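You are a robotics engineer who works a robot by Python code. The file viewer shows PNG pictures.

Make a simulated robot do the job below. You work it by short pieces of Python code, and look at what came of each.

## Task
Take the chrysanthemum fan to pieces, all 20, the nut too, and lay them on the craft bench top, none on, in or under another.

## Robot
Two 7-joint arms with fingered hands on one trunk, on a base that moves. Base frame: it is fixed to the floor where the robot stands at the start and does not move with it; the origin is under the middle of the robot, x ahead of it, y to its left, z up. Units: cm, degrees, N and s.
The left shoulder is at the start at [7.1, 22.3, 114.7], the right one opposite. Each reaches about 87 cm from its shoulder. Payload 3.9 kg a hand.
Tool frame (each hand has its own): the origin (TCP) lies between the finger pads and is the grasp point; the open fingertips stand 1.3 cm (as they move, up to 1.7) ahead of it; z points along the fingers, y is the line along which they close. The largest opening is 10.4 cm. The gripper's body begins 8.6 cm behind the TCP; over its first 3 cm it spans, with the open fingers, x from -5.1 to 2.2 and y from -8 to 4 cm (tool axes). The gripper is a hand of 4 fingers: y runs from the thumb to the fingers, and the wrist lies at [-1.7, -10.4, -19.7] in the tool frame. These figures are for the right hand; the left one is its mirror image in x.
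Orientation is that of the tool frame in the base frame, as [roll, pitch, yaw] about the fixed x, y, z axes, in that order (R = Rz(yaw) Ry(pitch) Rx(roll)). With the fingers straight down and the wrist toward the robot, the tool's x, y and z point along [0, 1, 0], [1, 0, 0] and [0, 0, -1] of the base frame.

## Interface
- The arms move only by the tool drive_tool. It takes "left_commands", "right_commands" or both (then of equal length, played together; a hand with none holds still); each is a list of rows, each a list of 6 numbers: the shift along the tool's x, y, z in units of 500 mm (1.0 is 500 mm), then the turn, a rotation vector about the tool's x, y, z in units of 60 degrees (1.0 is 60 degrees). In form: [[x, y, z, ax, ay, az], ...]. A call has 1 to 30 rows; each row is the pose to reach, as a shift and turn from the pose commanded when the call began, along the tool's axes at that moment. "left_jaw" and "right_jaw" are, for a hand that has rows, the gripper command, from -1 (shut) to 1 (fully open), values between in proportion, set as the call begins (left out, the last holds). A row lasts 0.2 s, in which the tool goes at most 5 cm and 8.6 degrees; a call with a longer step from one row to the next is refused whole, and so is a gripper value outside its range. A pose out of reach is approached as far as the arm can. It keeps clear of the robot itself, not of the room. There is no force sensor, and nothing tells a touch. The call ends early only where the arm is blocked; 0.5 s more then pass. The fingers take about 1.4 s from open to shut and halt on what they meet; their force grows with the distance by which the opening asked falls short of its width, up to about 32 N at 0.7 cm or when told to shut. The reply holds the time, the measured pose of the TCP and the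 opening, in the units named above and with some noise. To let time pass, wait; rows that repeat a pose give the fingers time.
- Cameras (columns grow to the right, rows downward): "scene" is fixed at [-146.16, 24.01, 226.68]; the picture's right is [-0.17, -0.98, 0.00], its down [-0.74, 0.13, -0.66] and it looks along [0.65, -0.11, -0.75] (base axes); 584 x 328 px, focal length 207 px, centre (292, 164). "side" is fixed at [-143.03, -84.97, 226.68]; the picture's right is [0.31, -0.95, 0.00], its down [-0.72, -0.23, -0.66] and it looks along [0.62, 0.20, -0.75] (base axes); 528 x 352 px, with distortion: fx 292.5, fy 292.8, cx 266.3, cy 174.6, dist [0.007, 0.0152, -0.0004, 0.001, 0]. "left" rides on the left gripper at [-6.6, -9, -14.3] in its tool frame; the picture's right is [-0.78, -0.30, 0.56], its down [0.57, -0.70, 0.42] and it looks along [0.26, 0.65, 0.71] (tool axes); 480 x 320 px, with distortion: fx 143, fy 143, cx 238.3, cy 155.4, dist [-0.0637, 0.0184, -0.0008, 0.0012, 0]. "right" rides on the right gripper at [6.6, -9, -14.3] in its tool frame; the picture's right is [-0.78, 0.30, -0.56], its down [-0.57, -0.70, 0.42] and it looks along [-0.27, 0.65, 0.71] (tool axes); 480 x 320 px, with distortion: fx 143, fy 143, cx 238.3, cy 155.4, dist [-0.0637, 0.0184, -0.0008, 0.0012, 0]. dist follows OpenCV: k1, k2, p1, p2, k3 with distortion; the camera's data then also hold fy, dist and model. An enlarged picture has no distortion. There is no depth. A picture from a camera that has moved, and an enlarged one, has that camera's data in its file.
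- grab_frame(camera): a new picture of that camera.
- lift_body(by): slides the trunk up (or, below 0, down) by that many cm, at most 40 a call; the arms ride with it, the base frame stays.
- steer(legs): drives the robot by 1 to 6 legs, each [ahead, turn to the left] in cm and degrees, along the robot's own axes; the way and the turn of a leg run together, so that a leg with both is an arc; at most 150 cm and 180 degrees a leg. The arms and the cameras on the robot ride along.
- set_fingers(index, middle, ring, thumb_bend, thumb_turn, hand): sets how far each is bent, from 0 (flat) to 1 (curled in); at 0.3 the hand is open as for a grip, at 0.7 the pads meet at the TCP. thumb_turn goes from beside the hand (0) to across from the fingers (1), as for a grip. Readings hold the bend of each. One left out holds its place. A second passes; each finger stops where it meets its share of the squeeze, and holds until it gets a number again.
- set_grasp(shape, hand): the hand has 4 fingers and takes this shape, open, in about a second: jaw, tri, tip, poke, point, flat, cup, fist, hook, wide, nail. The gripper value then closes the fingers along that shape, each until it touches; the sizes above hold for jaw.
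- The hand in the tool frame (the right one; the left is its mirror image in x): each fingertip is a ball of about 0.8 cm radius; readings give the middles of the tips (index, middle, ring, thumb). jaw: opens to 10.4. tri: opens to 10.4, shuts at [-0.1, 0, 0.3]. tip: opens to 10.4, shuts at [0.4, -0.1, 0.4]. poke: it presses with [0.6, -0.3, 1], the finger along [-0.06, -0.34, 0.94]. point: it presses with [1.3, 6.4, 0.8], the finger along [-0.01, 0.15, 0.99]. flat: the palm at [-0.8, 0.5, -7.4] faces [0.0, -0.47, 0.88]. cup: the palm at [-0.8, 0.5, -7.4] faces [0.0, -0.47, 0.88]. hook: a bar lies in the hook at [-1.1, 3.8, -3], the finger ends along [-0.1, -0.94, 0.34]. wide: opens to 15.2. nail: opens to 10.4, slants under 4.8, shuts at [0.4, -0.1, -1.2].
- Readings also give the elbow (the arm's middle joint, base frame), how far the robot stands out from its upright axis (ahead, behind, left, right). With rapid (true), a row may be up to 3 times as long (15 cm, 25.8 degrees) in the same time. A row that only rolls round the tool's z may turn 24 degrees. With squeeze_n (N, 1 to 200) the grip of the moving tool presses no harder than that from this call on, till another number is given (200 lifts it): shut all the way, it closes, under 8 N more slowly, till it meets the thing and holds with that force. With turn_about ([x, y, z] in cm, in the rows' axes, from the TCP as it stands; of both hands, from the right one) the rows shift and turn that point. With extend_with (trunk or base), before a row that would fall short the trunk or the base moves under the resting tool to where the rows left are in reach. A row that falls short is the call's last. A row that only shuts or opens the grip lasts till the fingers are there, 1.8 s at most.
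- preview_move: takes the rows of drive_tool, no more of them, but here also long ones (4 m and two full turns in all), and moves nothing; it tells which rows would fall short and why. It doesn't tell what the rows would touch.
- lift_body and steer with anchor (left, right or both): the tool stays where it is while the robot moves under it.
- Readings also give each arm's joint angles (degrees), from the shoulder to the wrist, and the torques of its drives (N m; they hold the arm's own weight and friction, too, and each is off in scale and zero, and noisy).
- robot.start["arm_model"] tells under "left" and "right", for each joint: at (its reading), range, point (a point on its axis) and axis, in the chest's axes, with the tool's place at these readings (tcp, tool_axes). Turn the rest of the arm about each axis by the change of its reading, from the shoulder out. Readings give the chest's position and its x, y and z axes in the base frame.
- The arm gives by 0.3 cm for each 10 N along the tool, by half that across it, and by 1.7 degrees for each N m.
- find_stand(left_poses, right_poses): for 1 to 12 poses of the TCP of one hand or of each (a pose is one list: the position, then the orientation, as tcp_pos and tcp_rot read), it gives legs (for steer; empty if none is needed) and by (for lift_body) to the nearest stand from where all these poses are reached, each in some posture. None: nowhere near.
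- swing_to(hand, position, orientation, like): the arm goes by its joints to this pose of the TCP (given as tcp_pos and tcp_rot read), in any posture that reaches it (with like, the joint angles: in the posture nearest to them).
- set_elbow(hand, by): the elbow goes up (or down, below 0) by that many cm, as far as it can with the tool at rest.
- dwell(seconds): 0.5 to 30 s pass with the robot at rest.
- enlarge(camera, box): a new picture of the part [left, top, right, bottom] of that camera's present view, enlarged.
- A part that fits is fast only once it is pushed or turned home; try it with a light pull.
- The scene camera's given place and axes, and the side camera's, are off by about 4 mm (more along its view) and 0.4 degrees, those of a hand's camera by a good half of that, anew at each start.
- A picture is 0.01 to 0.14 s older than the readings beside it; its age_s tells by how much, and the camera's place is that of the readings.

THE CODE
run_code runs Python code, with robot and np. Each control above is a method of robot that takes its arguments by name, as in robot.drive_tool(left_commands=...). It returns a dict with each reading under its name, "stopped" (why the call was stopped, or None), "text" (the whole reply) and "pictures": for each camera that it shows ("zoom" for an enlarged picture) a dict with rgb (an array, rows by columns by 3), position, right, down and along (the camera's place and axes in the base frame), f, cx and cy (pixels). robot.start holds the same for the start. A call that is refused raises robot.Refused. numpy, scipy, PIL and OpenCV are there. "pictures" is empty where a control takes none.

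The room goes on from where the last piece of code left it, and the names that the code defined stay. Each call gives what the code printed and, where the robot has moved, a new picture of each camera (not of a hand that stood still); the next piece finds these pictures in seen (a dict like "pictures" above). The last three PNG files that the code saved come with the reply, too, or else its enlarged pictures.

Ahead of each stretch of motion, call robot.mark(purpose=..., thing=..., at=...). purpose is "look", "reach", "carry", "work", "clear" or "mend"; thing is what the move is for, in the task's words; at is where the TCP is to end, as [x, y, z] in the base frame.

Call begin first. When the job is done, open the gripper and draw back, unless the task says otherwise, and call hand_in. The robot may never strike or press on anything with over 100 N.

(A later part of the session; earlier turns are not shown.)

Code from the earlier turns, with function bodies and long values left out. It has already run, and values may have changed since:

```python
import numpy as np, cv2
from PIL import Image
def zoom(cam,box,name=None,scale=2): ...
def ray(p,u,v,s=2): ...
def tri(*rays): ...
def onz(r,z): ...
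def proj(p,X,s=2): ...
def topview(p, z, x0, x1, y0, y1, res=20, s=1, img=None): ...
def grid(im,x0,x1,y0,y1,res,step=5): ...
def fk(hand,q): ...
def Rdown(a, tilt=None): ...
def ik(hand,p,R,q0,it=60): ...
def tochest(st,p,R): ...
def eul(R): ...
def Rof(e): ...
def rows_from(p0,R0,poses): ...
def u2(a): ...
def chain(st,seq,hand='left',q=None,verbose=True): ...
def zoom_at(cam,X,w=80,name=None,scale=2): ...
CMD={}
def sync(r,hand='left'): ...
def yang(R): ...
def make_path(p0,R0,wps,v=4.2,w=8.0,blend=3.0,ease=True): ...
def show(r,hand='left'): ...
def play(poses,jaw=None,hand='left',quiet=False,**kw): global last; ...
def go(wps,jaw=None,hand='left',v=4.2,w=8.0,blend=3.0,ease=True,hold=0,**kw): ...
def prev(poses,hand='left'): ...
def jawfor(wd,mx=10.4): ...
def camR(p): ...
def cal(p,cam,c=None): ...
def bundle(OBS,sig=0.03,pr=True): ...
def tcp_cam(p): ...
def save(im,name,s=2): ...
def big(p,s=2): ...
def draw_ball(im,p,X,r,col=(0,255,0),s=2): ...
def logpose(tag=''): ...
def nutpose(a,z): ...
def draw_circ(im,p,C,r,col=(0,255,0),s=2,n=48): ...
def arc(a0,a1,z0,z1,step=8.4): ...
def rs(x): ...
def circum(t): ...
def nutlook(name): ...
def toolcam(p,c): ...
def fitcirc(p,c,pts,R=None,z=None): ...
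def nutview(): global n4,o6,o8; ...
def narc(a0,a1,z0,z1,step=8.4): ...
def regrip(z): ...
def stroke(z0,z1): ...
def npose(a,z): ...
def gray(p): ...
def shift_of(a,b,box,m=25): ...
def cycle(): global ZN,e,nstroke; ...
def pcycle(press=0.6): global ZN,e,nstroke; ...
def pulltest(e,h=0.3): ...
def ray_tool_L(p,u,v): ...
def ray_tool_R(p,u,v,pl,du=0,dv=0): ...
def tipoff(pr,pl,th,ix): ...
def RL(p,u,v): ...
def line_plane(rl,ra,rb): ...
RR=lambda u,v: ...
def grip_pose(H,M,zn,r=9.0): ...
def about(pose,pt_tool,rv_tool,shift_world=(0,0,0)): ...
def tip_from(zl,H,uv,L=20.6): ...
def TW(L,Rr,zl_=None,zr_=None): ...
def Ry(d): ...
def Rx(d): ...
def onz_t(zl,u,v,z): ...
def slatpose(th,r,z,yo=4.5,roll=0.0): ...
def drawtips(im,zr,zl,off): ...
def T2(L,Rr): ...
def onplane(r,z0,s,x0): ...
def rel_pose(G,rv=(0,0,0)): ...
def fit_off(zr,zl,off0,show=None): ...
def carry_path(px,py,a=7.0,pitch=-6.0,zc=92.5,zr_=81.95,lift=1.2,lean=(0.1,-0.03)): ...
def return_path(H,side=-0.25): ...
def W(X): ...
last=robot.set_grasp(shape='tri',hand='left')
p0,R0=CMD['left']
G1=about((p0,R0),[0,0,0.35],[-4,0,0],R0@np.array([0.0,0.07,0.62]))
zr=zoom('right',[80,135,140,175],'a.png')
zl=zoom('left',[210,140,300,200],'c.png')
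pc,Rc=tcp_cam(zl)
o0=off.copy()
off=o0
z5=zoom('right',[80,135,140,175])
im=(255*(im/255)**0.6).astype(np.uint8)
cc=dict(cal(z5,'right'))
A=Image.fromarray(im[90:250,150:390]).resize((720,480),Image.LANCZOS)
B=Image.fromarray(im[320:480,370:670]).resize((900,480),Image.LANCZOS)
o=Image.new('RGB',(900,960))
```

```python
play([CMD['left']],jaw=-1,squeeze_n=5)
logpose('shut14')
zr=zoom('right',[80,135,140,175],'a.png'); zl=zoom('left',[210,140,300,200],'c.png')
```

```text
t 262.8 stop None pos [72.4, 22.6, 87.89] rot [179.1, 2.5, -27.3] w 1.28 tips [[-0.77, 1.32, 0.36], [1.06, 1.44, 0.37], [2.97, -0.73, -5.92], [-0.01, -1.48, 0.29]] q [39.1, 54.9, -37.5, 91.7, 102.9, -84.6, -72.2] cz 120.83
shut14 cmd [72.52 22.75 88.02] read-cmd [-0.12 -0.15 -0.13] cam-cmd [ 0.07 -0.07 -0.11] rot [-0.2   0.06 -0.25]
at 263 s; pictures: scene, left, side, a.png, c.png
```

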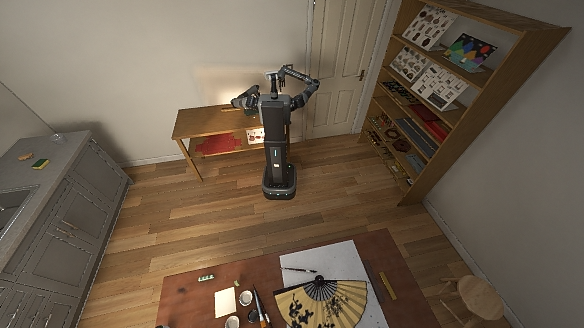

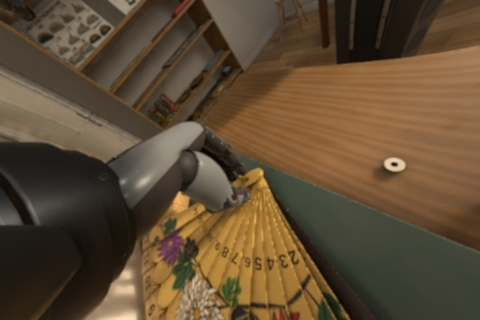

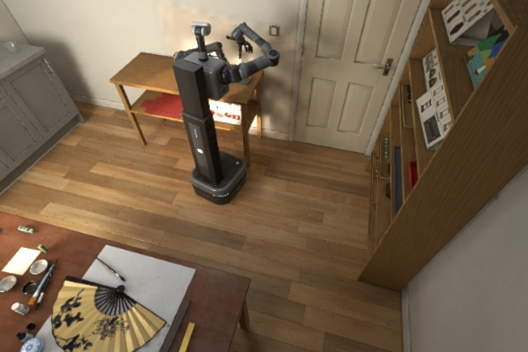

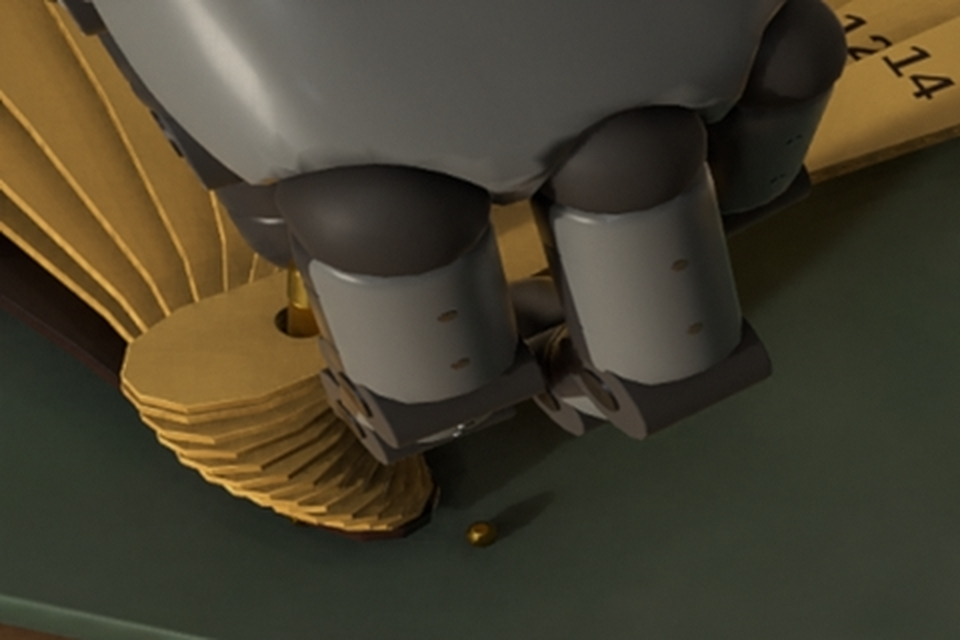

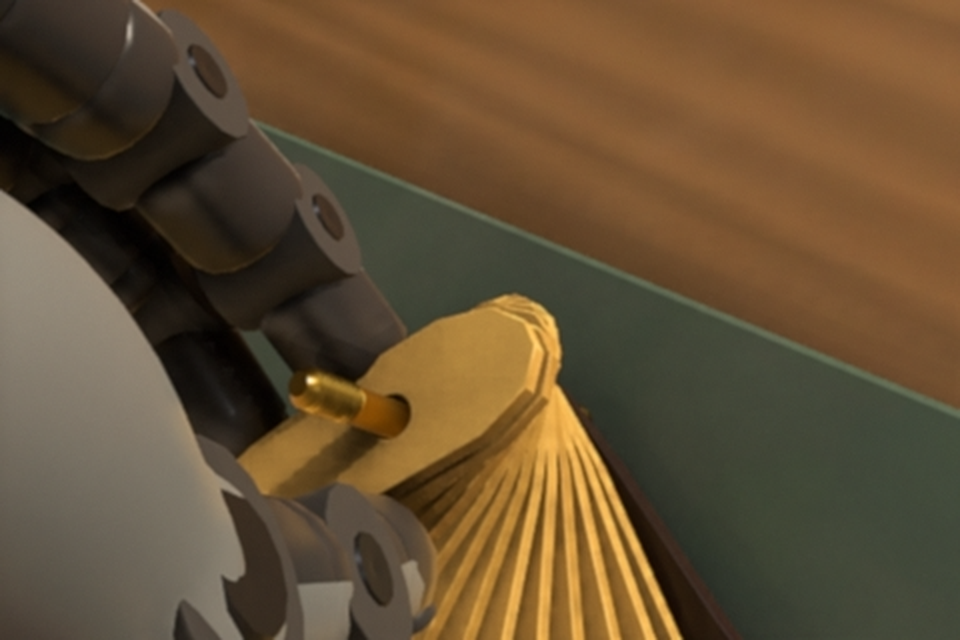

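```python
p0,R0=CMD['left']; LE=np.array([0.15,-0.05,1.0])
robot.mark(purpose='carry',thing='slat 14',at=[76.3,54.0,83.5])
play([(p0+LE*0.25,R0),(p0+LE*0.5,R0),(p0+LE*0.75,R0)])
logpose('lift14')
zr=zoom('right',[80,135,140,175],'a.png'); zl=zoom('left',[210,140,300,200],'c.png'); zb=zoom('right',[85,105,175,175],'b.png')
```

```text
t 263.9 stop None pos [72.51, 22.61, 88.63] rot [179.1, 2.5, -27.3] w 1.1 tips [[-0.77, 1.32, 0.36], [1.06, 1.44, 0.37], [3.02, -0.56, -6.22], [-0.01, -1.48, 0.29]] q [39.6, 55.2, -37.1, 91.8, 103.4, -85.3, -71.7] cz 120.83
lift14 cmd [72.63 22.72 88.77] read-cmd [-0.12 -0.11 -0.14] cam-cmd [ 0.11 -0.03 -0.08] rot [-0.22  0.03 -0.22]
at 265 s; pictures: scene, left, side, a.png, c.png, b.png
```

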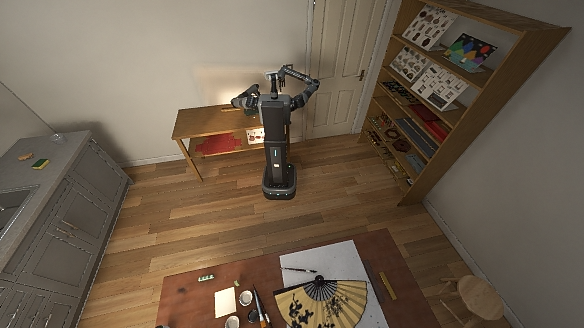

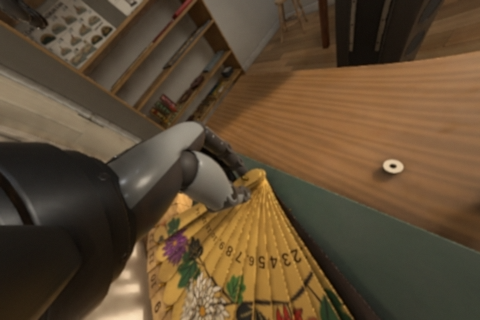

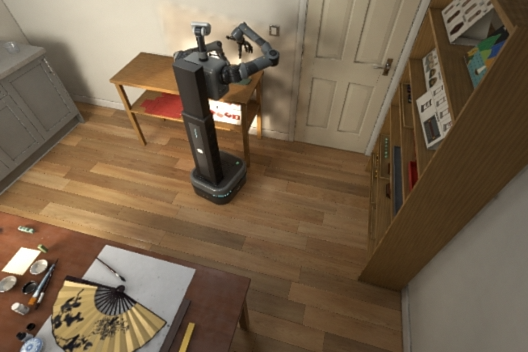

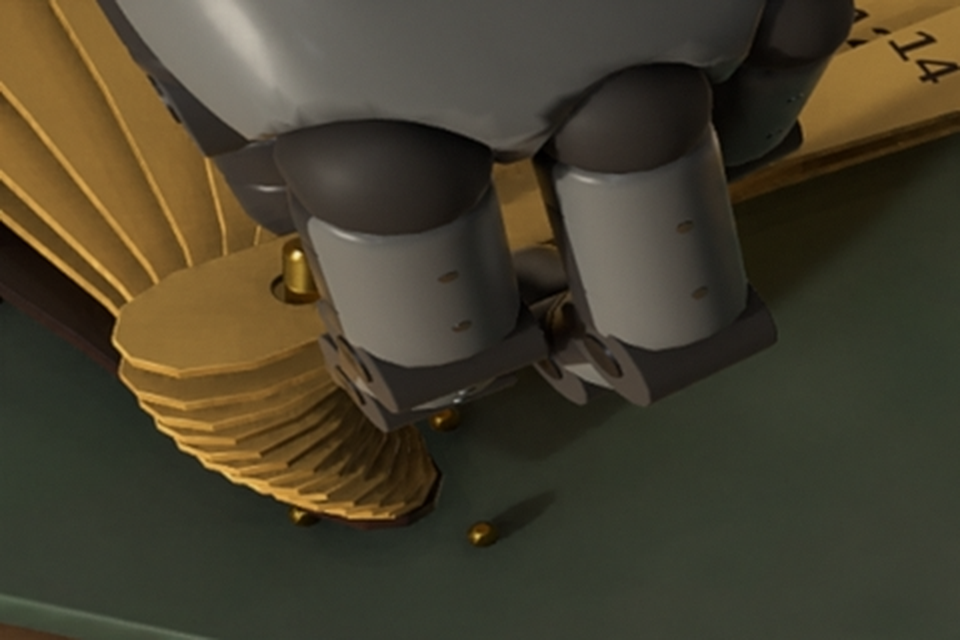

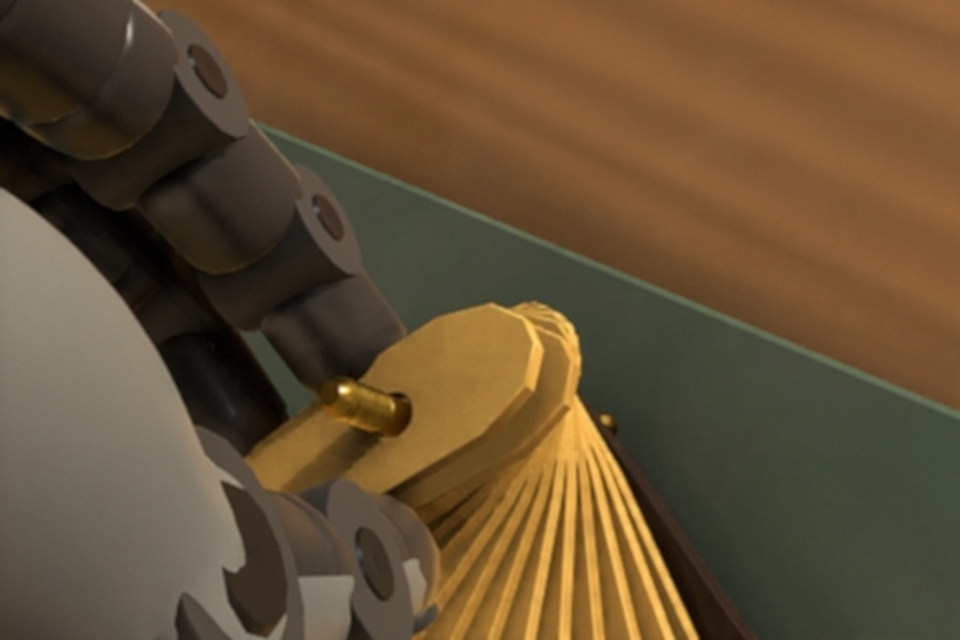

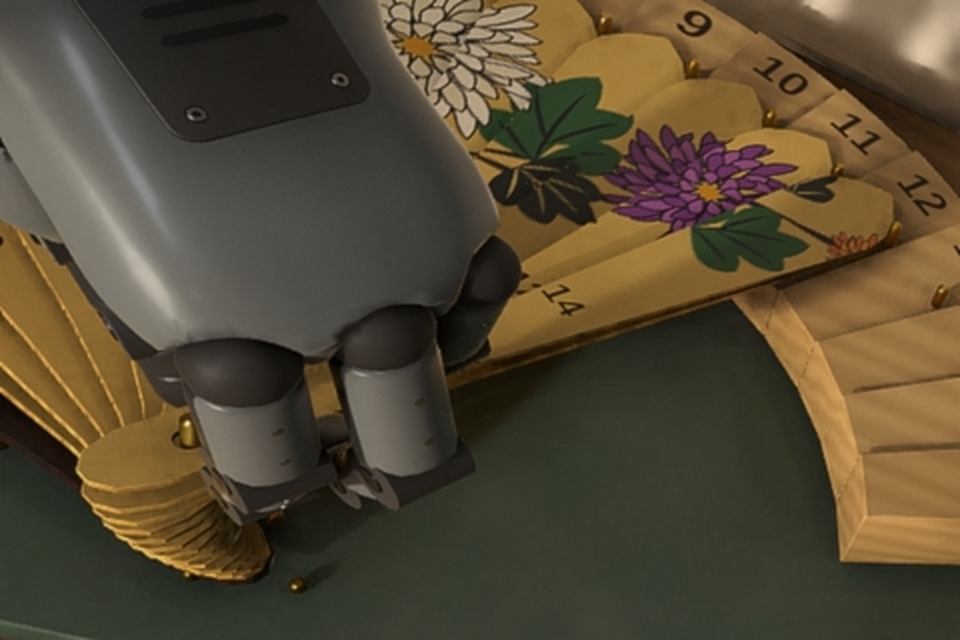

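```python
p0,R0=CMD['left']; ex=np.r_[u2(-22),0]
robot.mark(purpose='mend',thing='slat 14',at=[float(x) for x in p0+0.13*ex-[0,0,0.3]])
play([(p0+0.03*ex-[0,0,0.18],R0),(p0+0.1*ex-[0,0,0.33],R0)])
zr=zoom('right',[80,135,140,175],'a.png'); zl=zoom('left',[230,165,270,192],'c.png')
```

```text
t 265.9 stop None pos [72.62, 22.57, 88.46] rot [179.1, 2.5, -27.3] w 1.1 tips [[-0.77, 1.32, 0.36], [1.06, 1.44, 0.37], [3.02, -0.56, -6.22], [-0.01, -1.48, 0.29]] q [39.6, 54.9, -37.3, 91.5, 103.2, -85.2, -71.9] cz 120.83
at 266 s; pictures: scene, side, a.png, c.png
```

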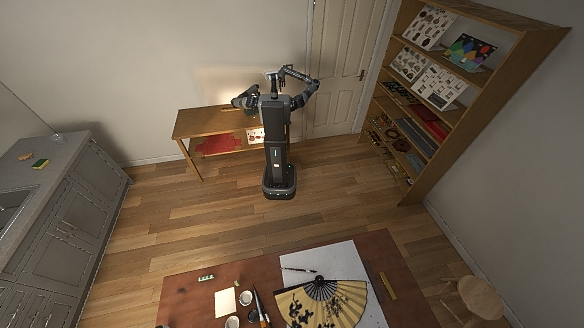

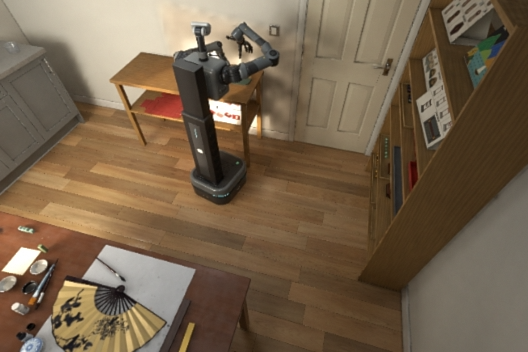

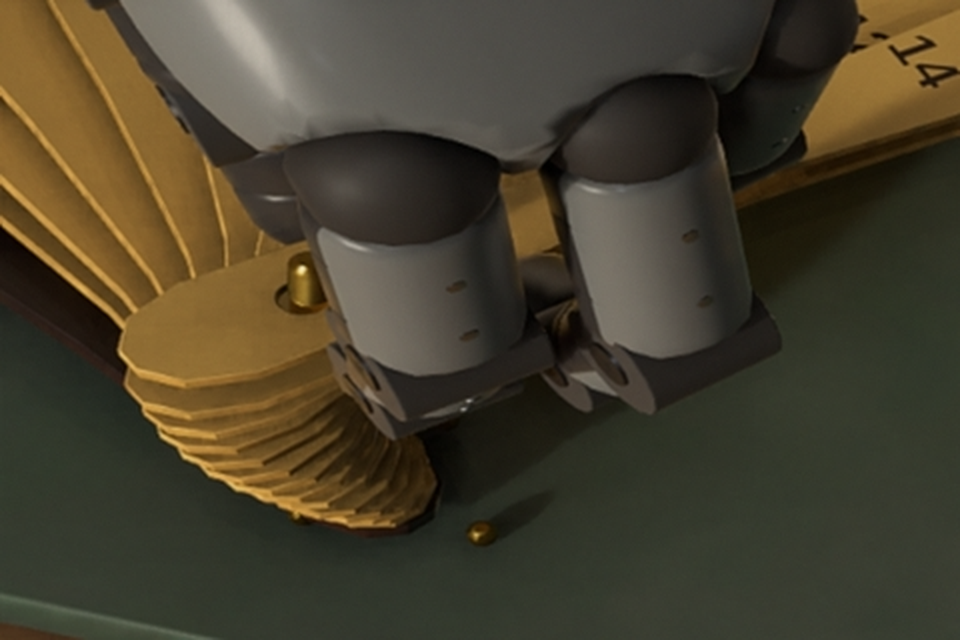

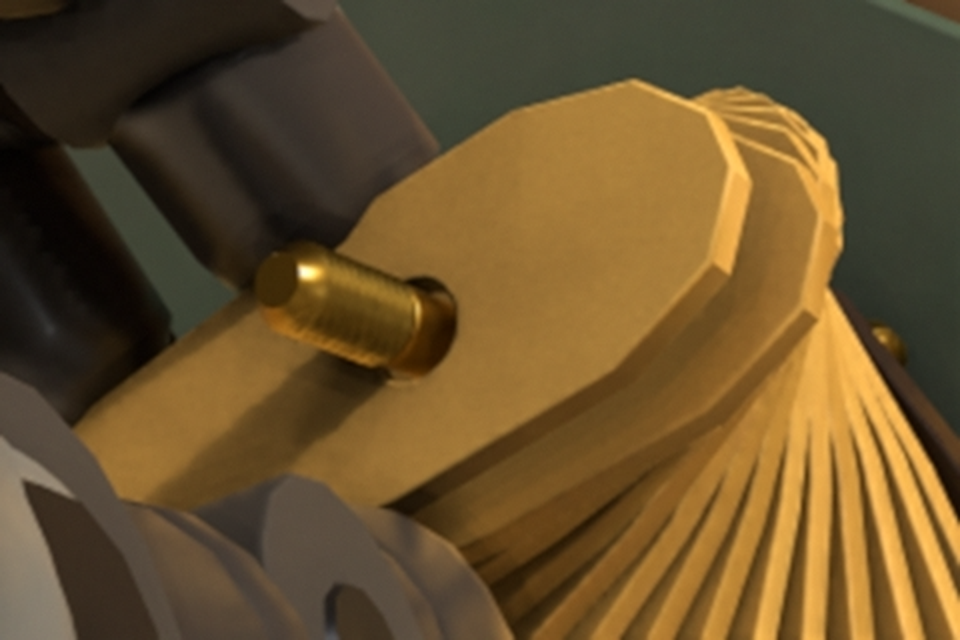

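```python
p0,R0=CMD['left']; ex=np.r_[u2(-24),0]
robot.mark(purpose='carry',thing='slat 14',at=[76.3,54.0,83.5])
play([(p0+0.12*ex+[0,0,0.0],R0),(p0+0.22*ex+[0,0,0.12],R0),(p0+0.28*ex+[0,0,0.4],R0),(p0+0.32*ex+[0,0,0.7],R0)])
zr=zoom('right',[80,135,140,175],'a.png'); zl=zoom('left',[230,165,270,192],'c.png'); zb=zoom('right',[85,105,175,175],'b.png')
```

```text
t 267.1 stop None pos [72.85, 22.34, 89.02] rot [179.1, 2.5, -27.3] w 1.33 tips [[-0.77, 1.32, 0.36], [1.14, 1.34, 0.36], [3.02, -0.47, -6.33], [-0.01, -1.48, 0.29]] q [40.4, 54.7, -37.1, 91.3, 103.4, -85.7, -71.3] cz 120.83
at 268 s; pictures: scene, left, side, a.png, c.png, b.png
```

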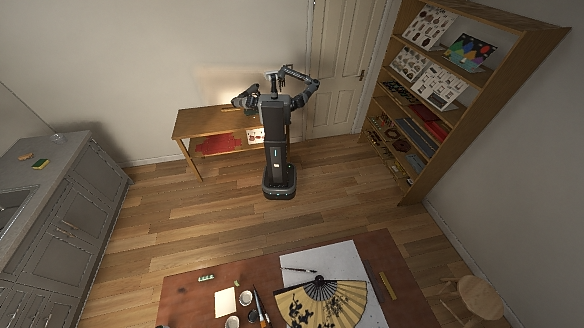

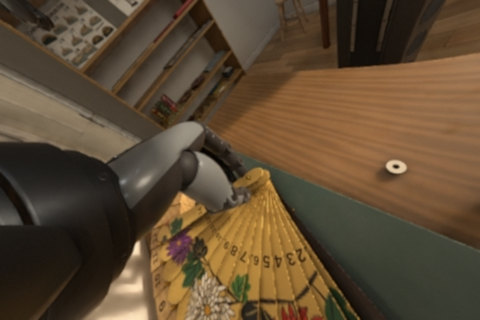

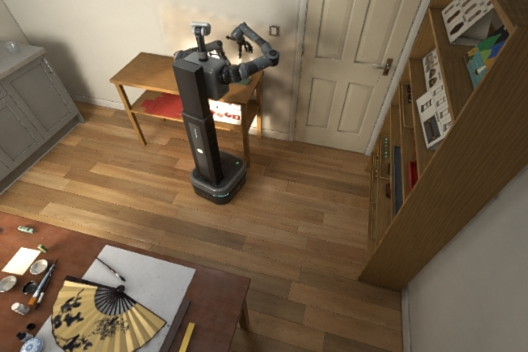

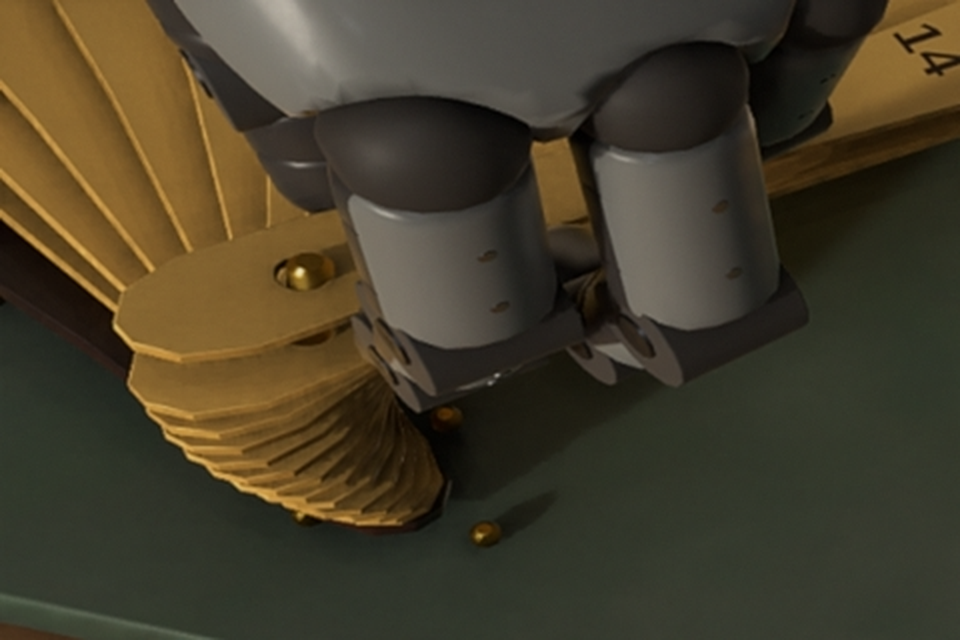

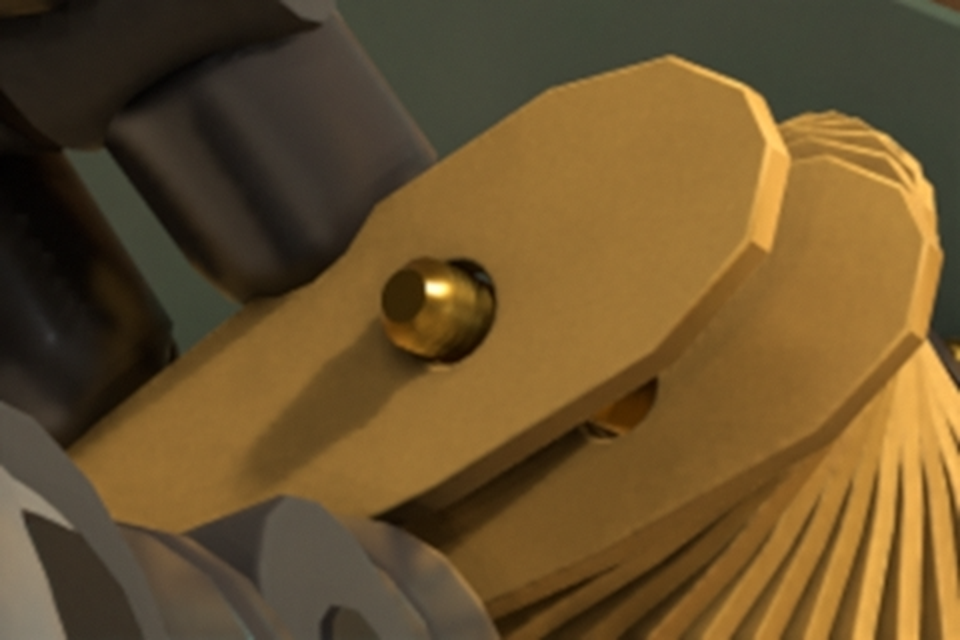

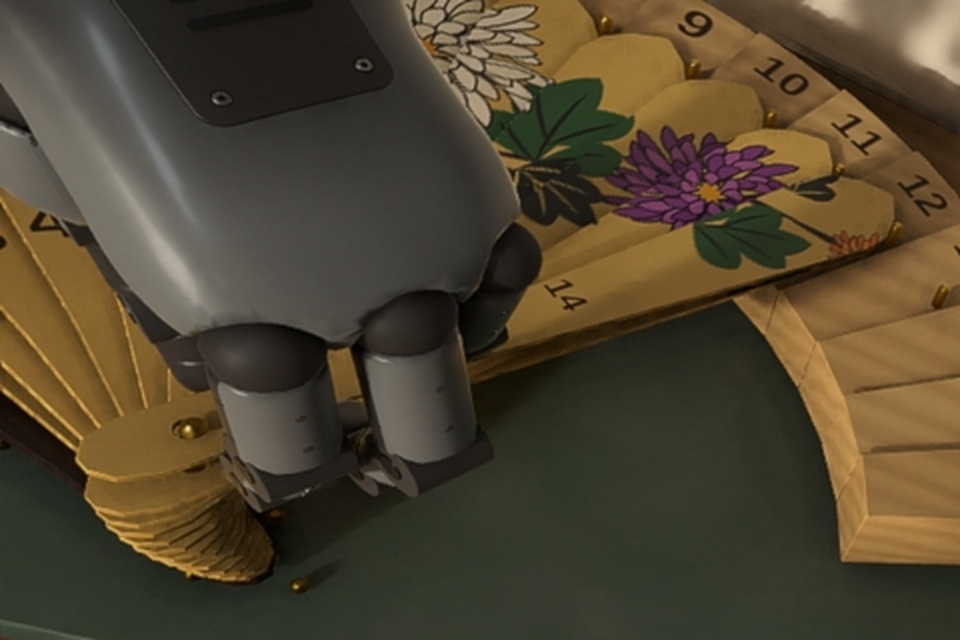

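```python
p0,R0=CMD['left']; ex=np.r_[u2(-26),0]
play([(p0+0.03*ex+[0,0,0.25],R0),(p0+0.04*ex+[0,0,0.55],R0),(p0+0.0*ex+[0,0,0.9],R0),(p0-0.15*ex+[0,0,1.3],R0),(p0-0.3*ex+[0,0,1.7],R0)],jaw=-1,squeeze_n=10)
zr=zoom('right',[80,135,140,175],'a.png'); zl=zoom('left',[130,150,310,270],'c.png'); zb=zoom('right',[85,105,175,175],'b.png')
```

```text
t 272.4 stop None pos [72.65, 22.47, 90.77] rot [179.2, 2.5, -27.4] w 1.17 tips [[-0.77, 1.32, 0.36], [1.14, 1.34, 0.36], [3.01, -0.34, -6.36], [-0.01, -1.48, 0.29]] q [40.6, 56.1, -35.8, 93.1, 104.5, -86.7, -69.9] cz 120.83
at 272 s; pictures: scene, left, side, a.png, c.png, b.png
```

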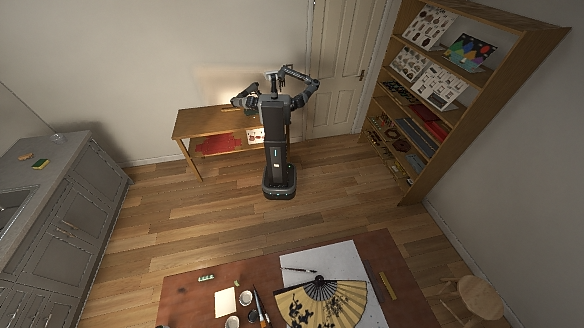

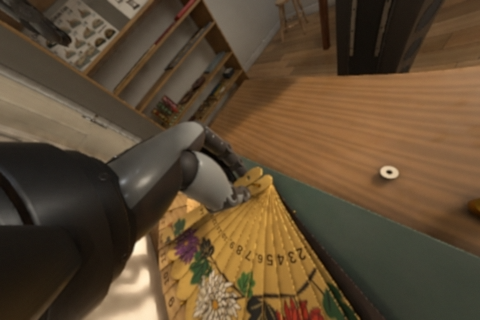

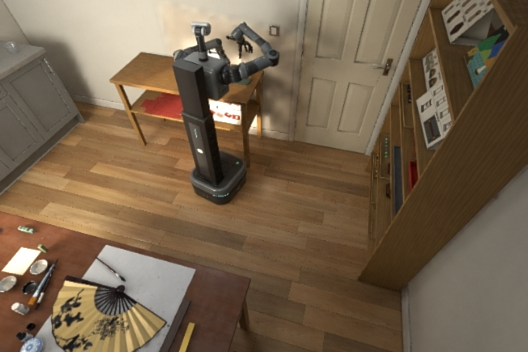

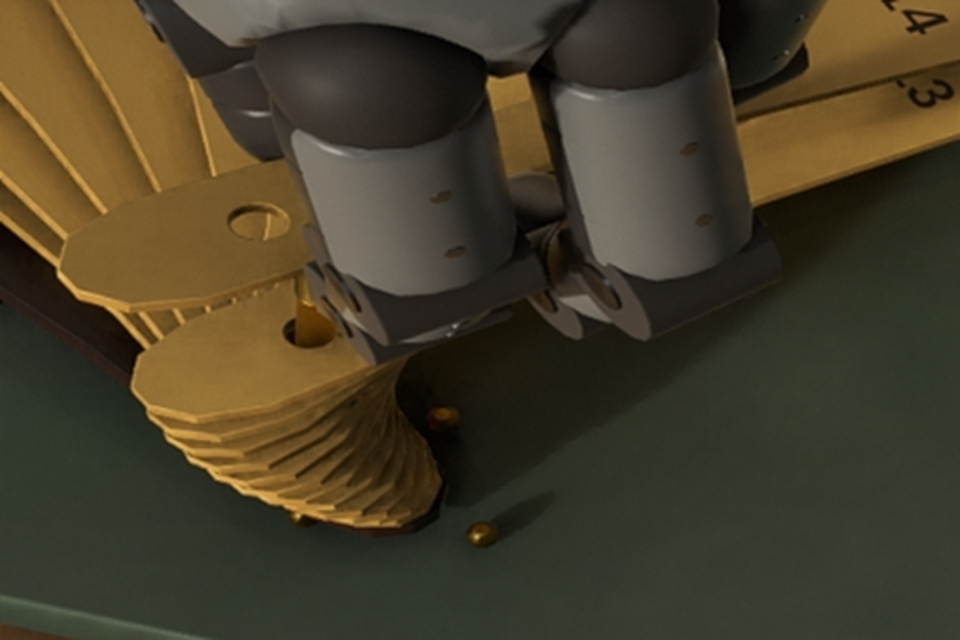

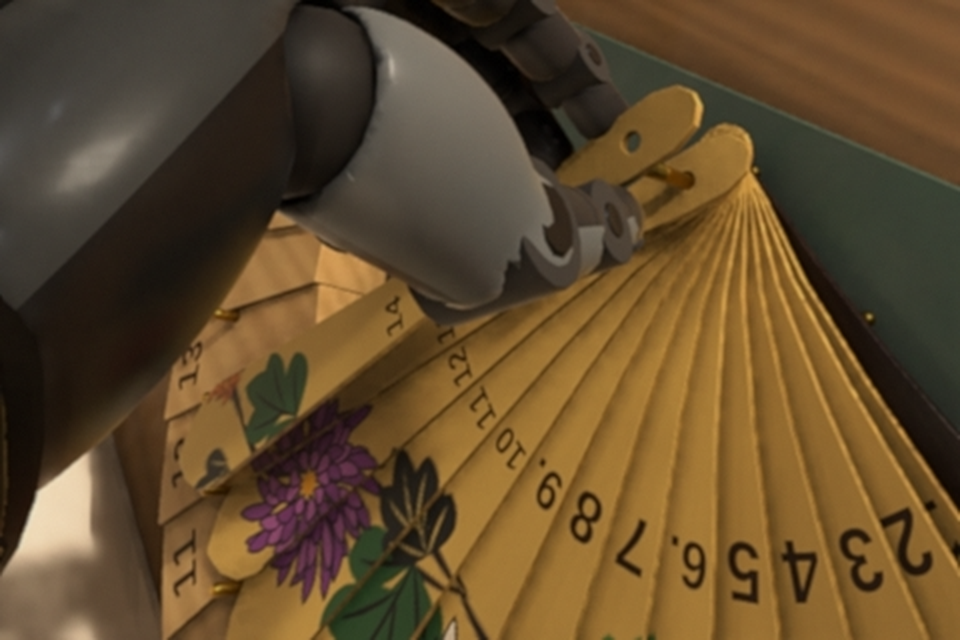

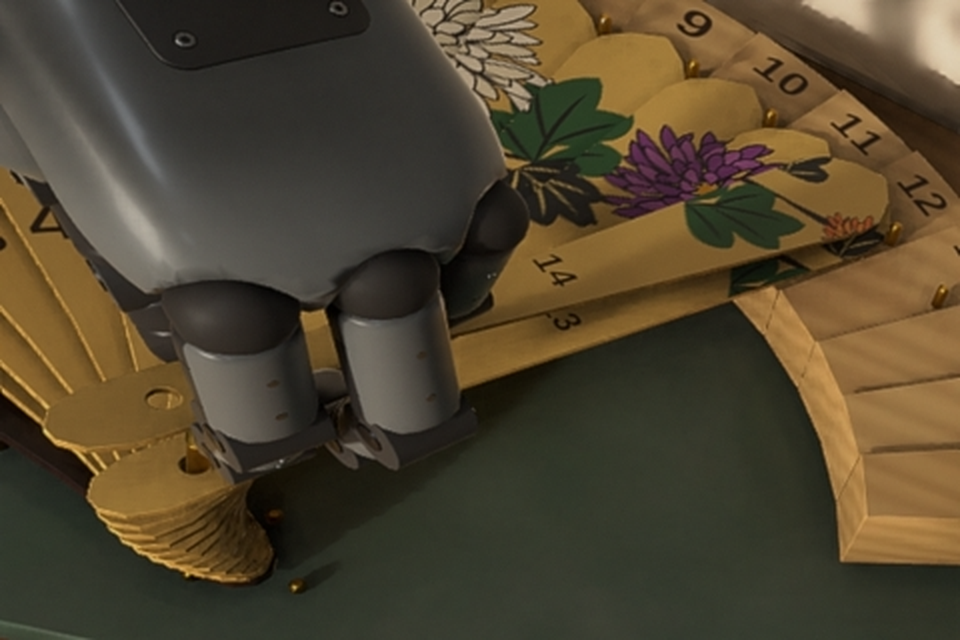

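```python
p0,R0=CMD['left']; a0=yang(R0)
pp=np.array([76.2,53.8,83.9]); Rp=Rdown(5.2)@Ry(3.0)
wps=[(p0+[0,0.3,2.5],Rdown(a0+2)@Ry(2),1.6),(np.array([73.0,28.0,95.0]),Rdown(a0+25)@Ry(5),3.0),(np.array([75.5,49.5,90.0]),Rdown(0)@Ry(5),4.0),(pp+[0,0,1.8],Rp,2.6),(pp,Rp,0.8)]
ps=make_path(p0,R0,wps,blend=2.5,w=7.5); t=prev(ps); print(len(ps),t); assert 'every row' in t
for p,R in ps[::3]: print(p.round(1),round(yang(R)),'tip',(p+R@[19.3,0.9,2.3]).round(1))
robot.mark(purpose='carry',thing='slat 14',at=[float(x) for x in pp])
play(ps)
zl=zoom('left',[100,110,340,270],'b.png')
```

```text
23 every row is in reach
left fingertips at the last pose, as now bent (base frame): [[77.6, 52.9, 83.3], [77.4, 54.8, 83.4], [75.6, 56.2, 90.3], [74.7, 53.5, 83.5]]
[72.7 22.8 91.7] -116 tip [89.6 13.4 89.1]
[72.9 26.  94.3] -101 tip [91.8 21.4 93.3]
[73.4 31.1 94.3] -79 tip [92.6 34.  93.7]
[74.  36.3 93.1] -56 tip [90.7 46.3 92.5]
[74.6 41.5 91.9] -34 tip [86.2 57.1 91.2]
[75.2 46.7 90.6] -12 tip [80.  65.6 90. ]
[75.9 52.1 87.4] 3 tip [75.8 71.5 86.4]
[76.2 53.8 84.3] 5 tip [75.3 73.2 83. ]
t 277.3 stop None pos [76.15, 53.54, 83.62] rot [-180.0, -2.9, 94.8] w 1.06 tips [[-0.77, 1.32, 0.36], [1.12, 1.17, 0.27], [3.01, -0.34, -6.36], [-0.15, -1.46, 0.24]] q [-10.0, 81.6, -18.8, 104.9, 39.0, -39.3, 53.9] cz 120.7
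at 277 s; pictures: scene, left, side, b.png
```

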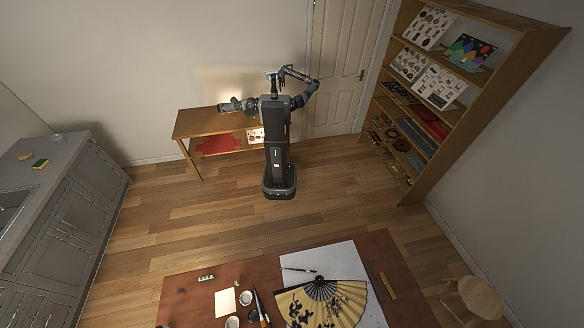

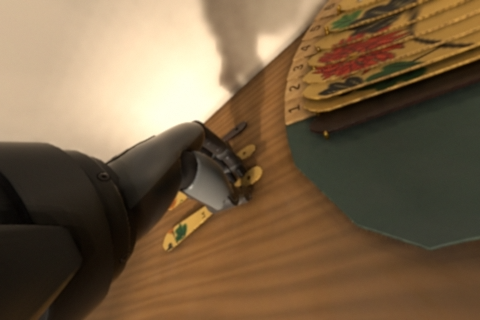

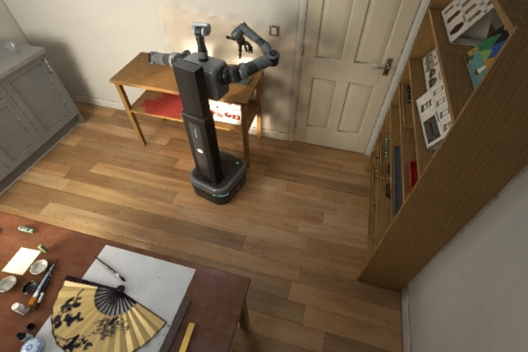

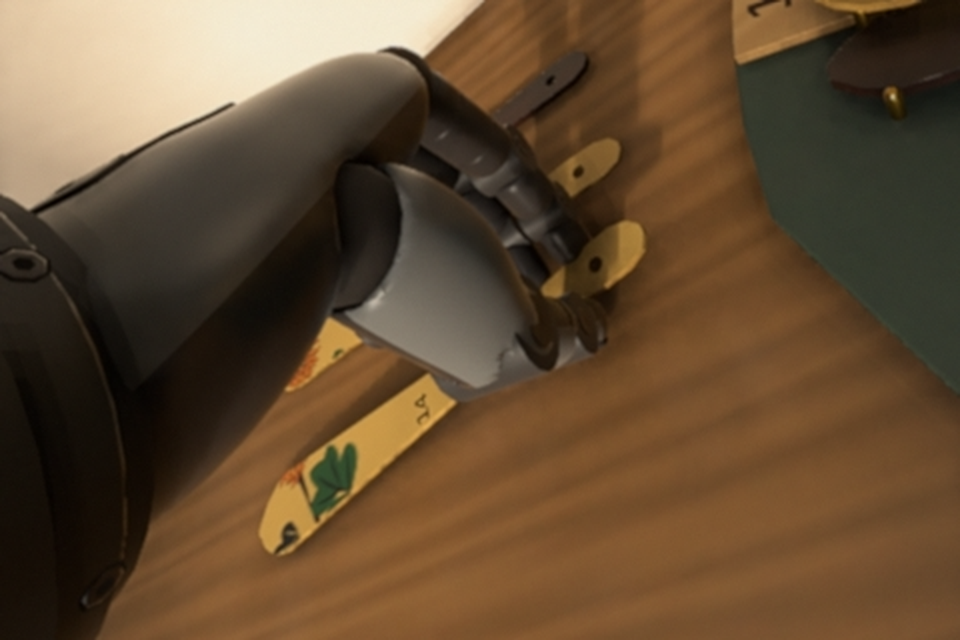

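```python
robot.mark(purpose='clear',thing='slat 14',at=[76.2,52.0,88.5])
play([CMD['left']],jaw=jawfor(3.2),quiet=True)
p0,R0=CMD['left']
go([(p0+[0,0,2.0],R0,1.5),(np.array([76.5,50.0,90.0]),Rdown(-8),3.0)],blend=1.5,quiet=True)
last=robot.set_grasp(shape='nail',hand='left'); show(last)
zl=zoom('left',[100,110,340,270],'b.png'); zr=zoom('right',[85,105,160,175],'a.png'); z4=zoom('right',[80,135,140,175],'c.png')
```

```text
t 281.3 stop None pos [76.53, 49.66, 89.9] rot [179.9, 0.1, 81.8] w 10.41 tips [[-1.27, 5.82, 0.29], [1.07, -0.38, -4.3], [2.95, -0.62, -5.33], [-0.01, -5.93, 0.11]] q [-11.3, 95.4, -15.0, 111.3, 60.1, -31.4, 40.3] cz 120.7
at 281 s; pictures: scene, left, side, b.png, a.png, c.png
```

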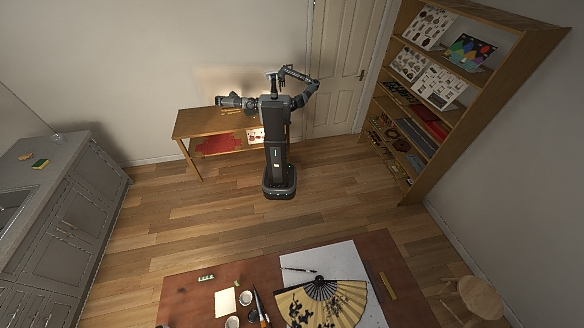

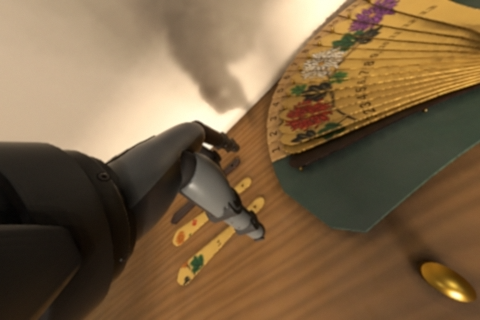

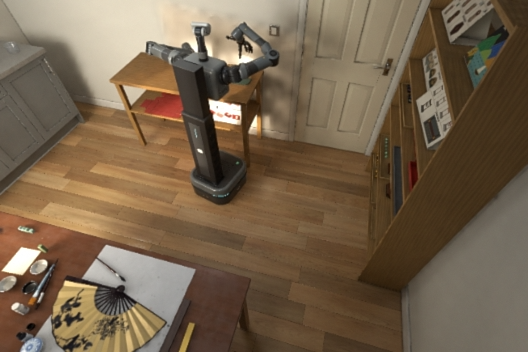

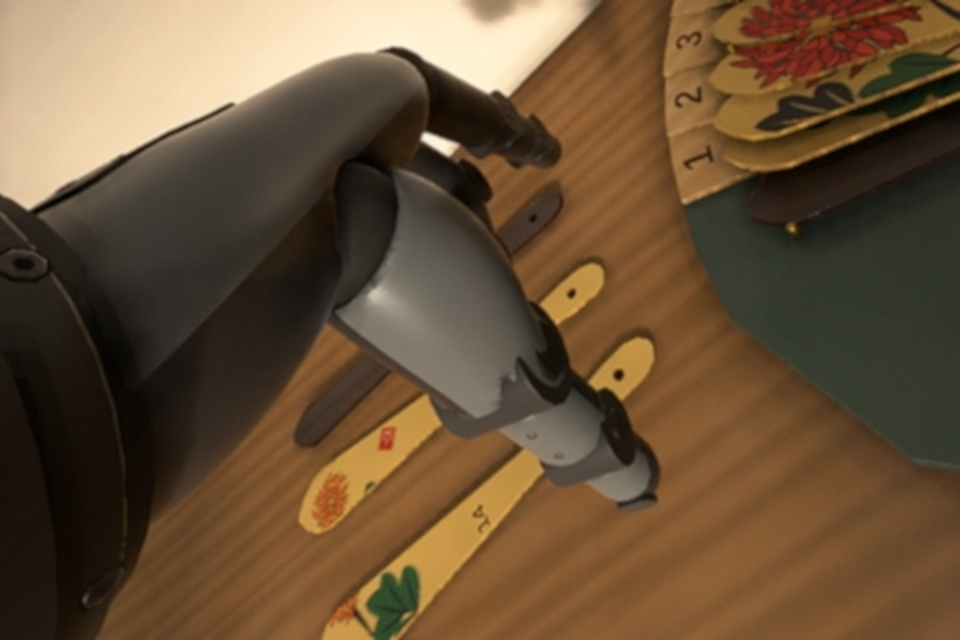

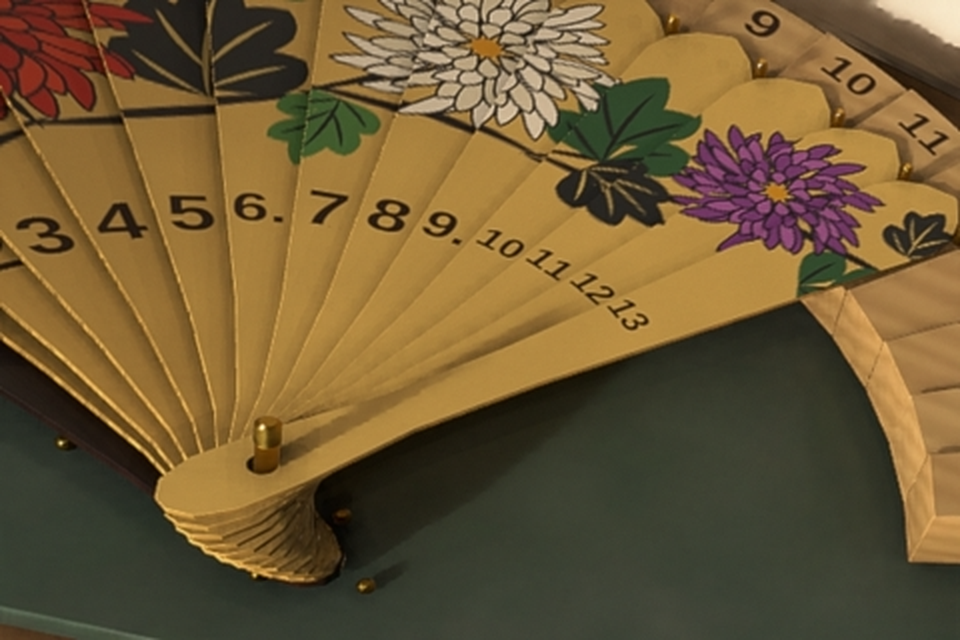

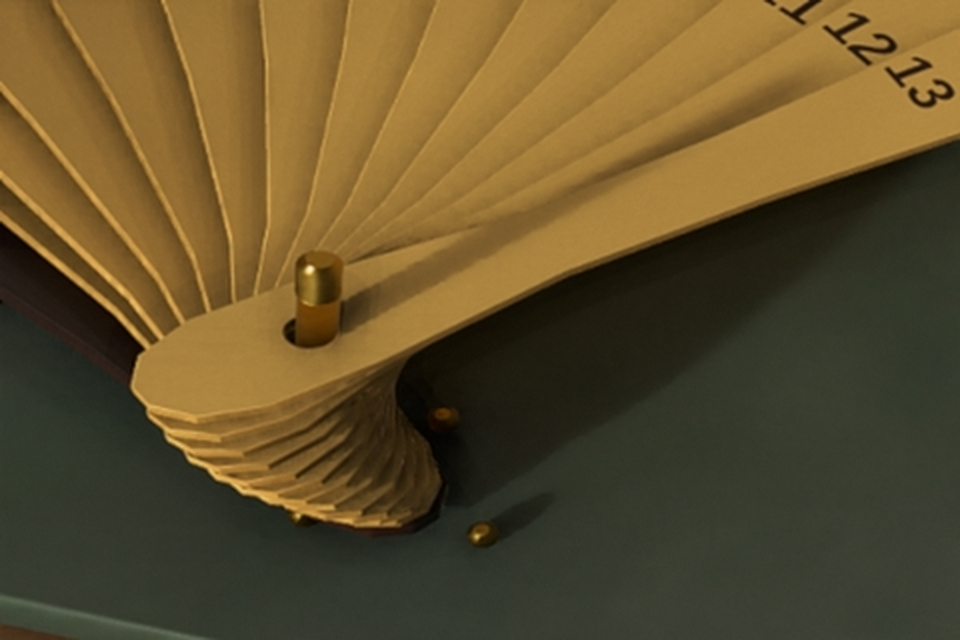

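```python
POST=np.array([71.75,23.3])
H1=slatpose(-30.5,7.5,87.9,yo=3.5,roll=8)
p0,R0=CMD['left']
wps=[(np.array([77.3,40.0,92.0]),Rdown(-40),4.4),(H1[0]+[0,2.0,3.3],Rdown(-110)@Rx(6),4.4),(H1[0],H1[1],1.6)]
ps=make_path(p0,R0,wps,blend=2.5); t=prev(ps); print(len(ps),t); assert 'every row' in t
robot.mark(purpose='reach',thing='slat 13',at=[float(x) for x in H1[0]])
play(ps,jaw=jawfor(2.9))
BR=[85,105,160,175]; BL=[190,120,340,220]
def look(tag='',third=None):
    global zr,zl,off
    logpose(tag); zr=zoom('right',BR,'a.png'); zl=zoom('left',BL,'c.png'); off=np.array([-3,12])*zr['f']/575
    if third: return zoom(third[0],third[1],'b.png')
look('hover13')
```

```text
17 every row is in reach
left fingertips at the last pose, as now bent (base frame): [[74.8, 14.4, 86.2], [79.3, 18.2, 91.6], [81.1, 17.5, 92.8], [81.2, 24.1, 88.0]]
t 285.2 stop None pos [78.44, 18.88, 87.32] rot [-171.9, -0.2, -27.3] w 3.01 tips [[-0.91, 2.12, -1.28], [1.06, -0.48, -4.64], [2.95, -0.62, -5.33], [-0.11, -2.44, -1.34]] q [50.8, 46.1, -45.9, 79.7, 93.5, -83.0, -71.8] cz 120.72
hover13 cmd [78.63 19.17 87.4 ] read-cmd [-0.19 -0.29 -0.08] cam-cmd [-0.11 -0.06  0.  ] rot [-0.05 -0.31 -0.29]
at 285 s; pictures: scene, left, side, a.png, c.png
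```

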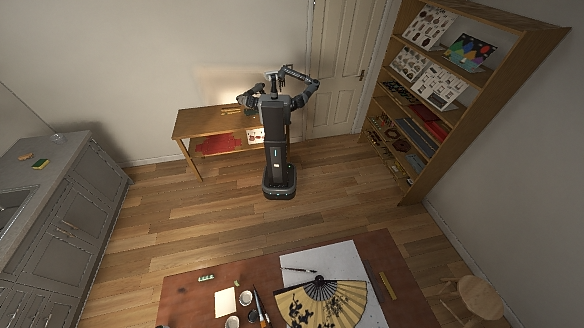

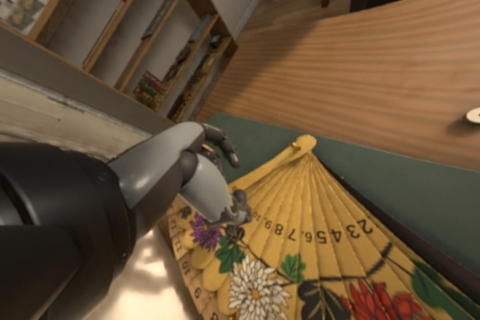

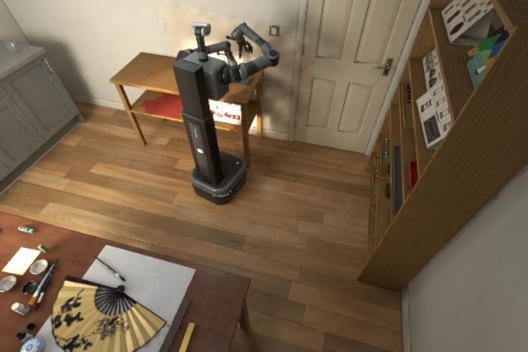

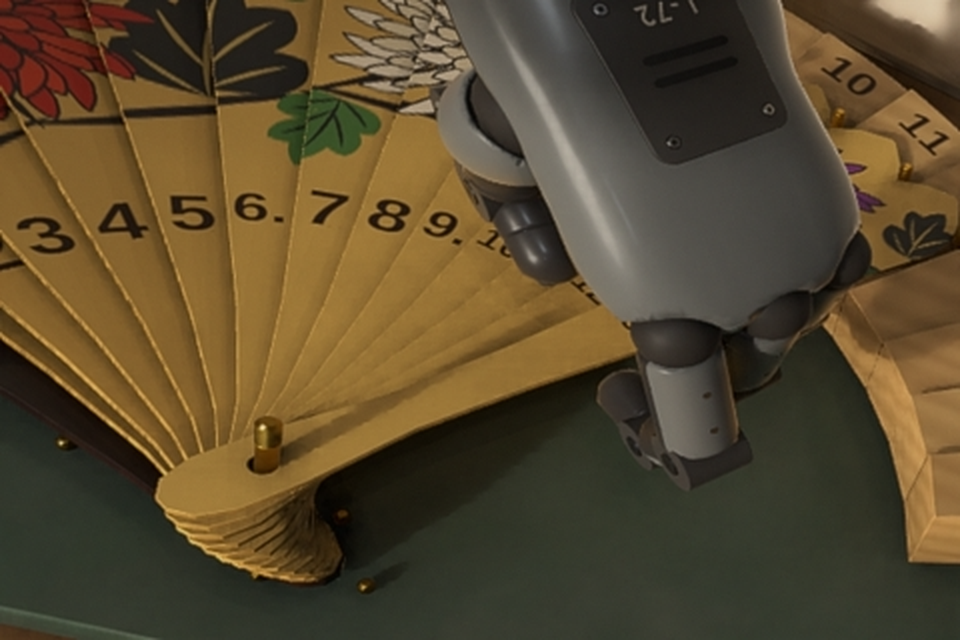

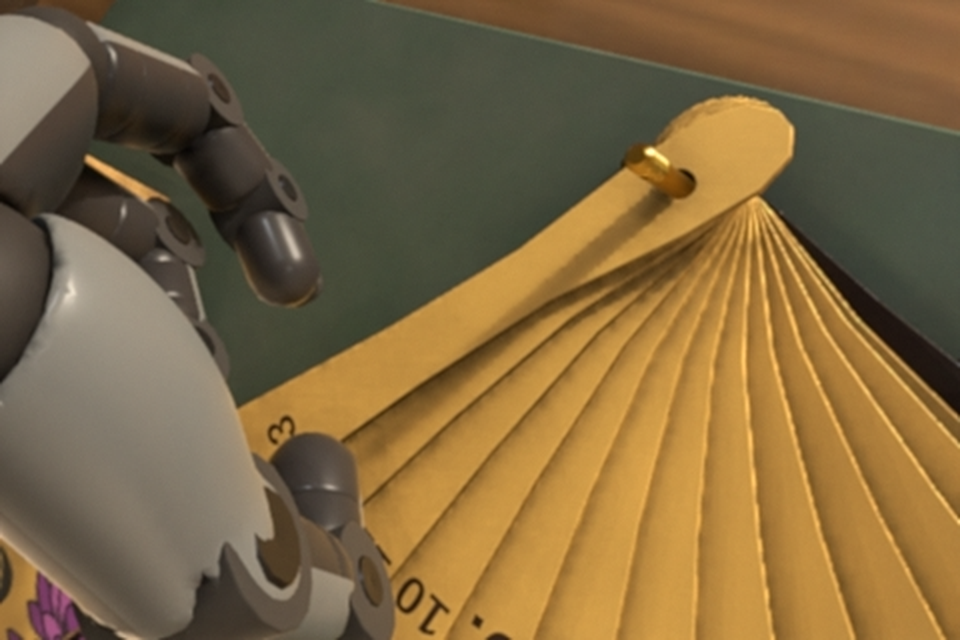

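```python
def LP(L,Ra,Rb): return line_plane(ray_tool_L(zl,*L),ray_tool_R(zr,*Ra,zl,*off),ray_tool_R(zr,*Rb,zl,*off))
def meas(pts={},edges={}):
    out={}
    for nm,(L,Rr) in pts.items():
        X,e=T2(L,Rr); out[nm]=X; print(nm,X,e,W(X))
    for nm,(L,Ra,Rb) in edges.items():
        X=LP(L,Ra,Rb); out[nm]=X; print(nm,X,W(X))
    return out
def tipsview(box):
    im=np.array(Image.fromarray(zr['rgb']).resize((960,640),Image.LANCZOS))
    pc,Rc=tcp_cam(zl); cc=dict(cal(zr,'right')); cc['cx']+=off[0]/2; cc['cy']+=off[1]/2; T=last['left_fingertips']
    for i,r in [(3,0.8),(0,0.72)]: draw_ball(im,cc,pc+Rc@np.array(T[i]),r)
    x0,y0,x1,y1=box; Image.fromarray(im[y0:y1,x0:x1]).resize(((x1-x0)*3,(y1-y0)*3),Image.LANCZOS).save('a.png')
M=meas({'hole':((678,184),(264,464)),'top':((636,153),(267,424))},
 {'left':((345,437),(600,305),(490,350)),'leftW':((548,300),(490,350),(395,388)),'right':((300,377),(600,367),(480,406)),'rightW':((520,250),(480,406),(415,428)),'12L':((380,487),(560,286),(440,345))})
tipsview((430,200,750,440))
```

```text
hole [-7.94 -0.52  0.25] [0.08, 0.08] [71.8  23.26 87.23]
top [-7.59 -0.77 -1.66] [0.06, 0.06] [72.11 23.09 89.15]
left [-0.19 -1.03  0.6 ] [78.96 20.24 86.95]
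leftW [-5.03 -1.02  0.36] [74.63 22.4  87.19]
right [0.28 0.72 0.57] [78.59 18.48 86.74]
rightW [-5.08  0.16  0.3 ] [74.05 21.37 87.08]
12L [-0.3  -2.08  1.1 ] [79.37 21.27 86.6 ]
at 285 s; pictures: a.png
```

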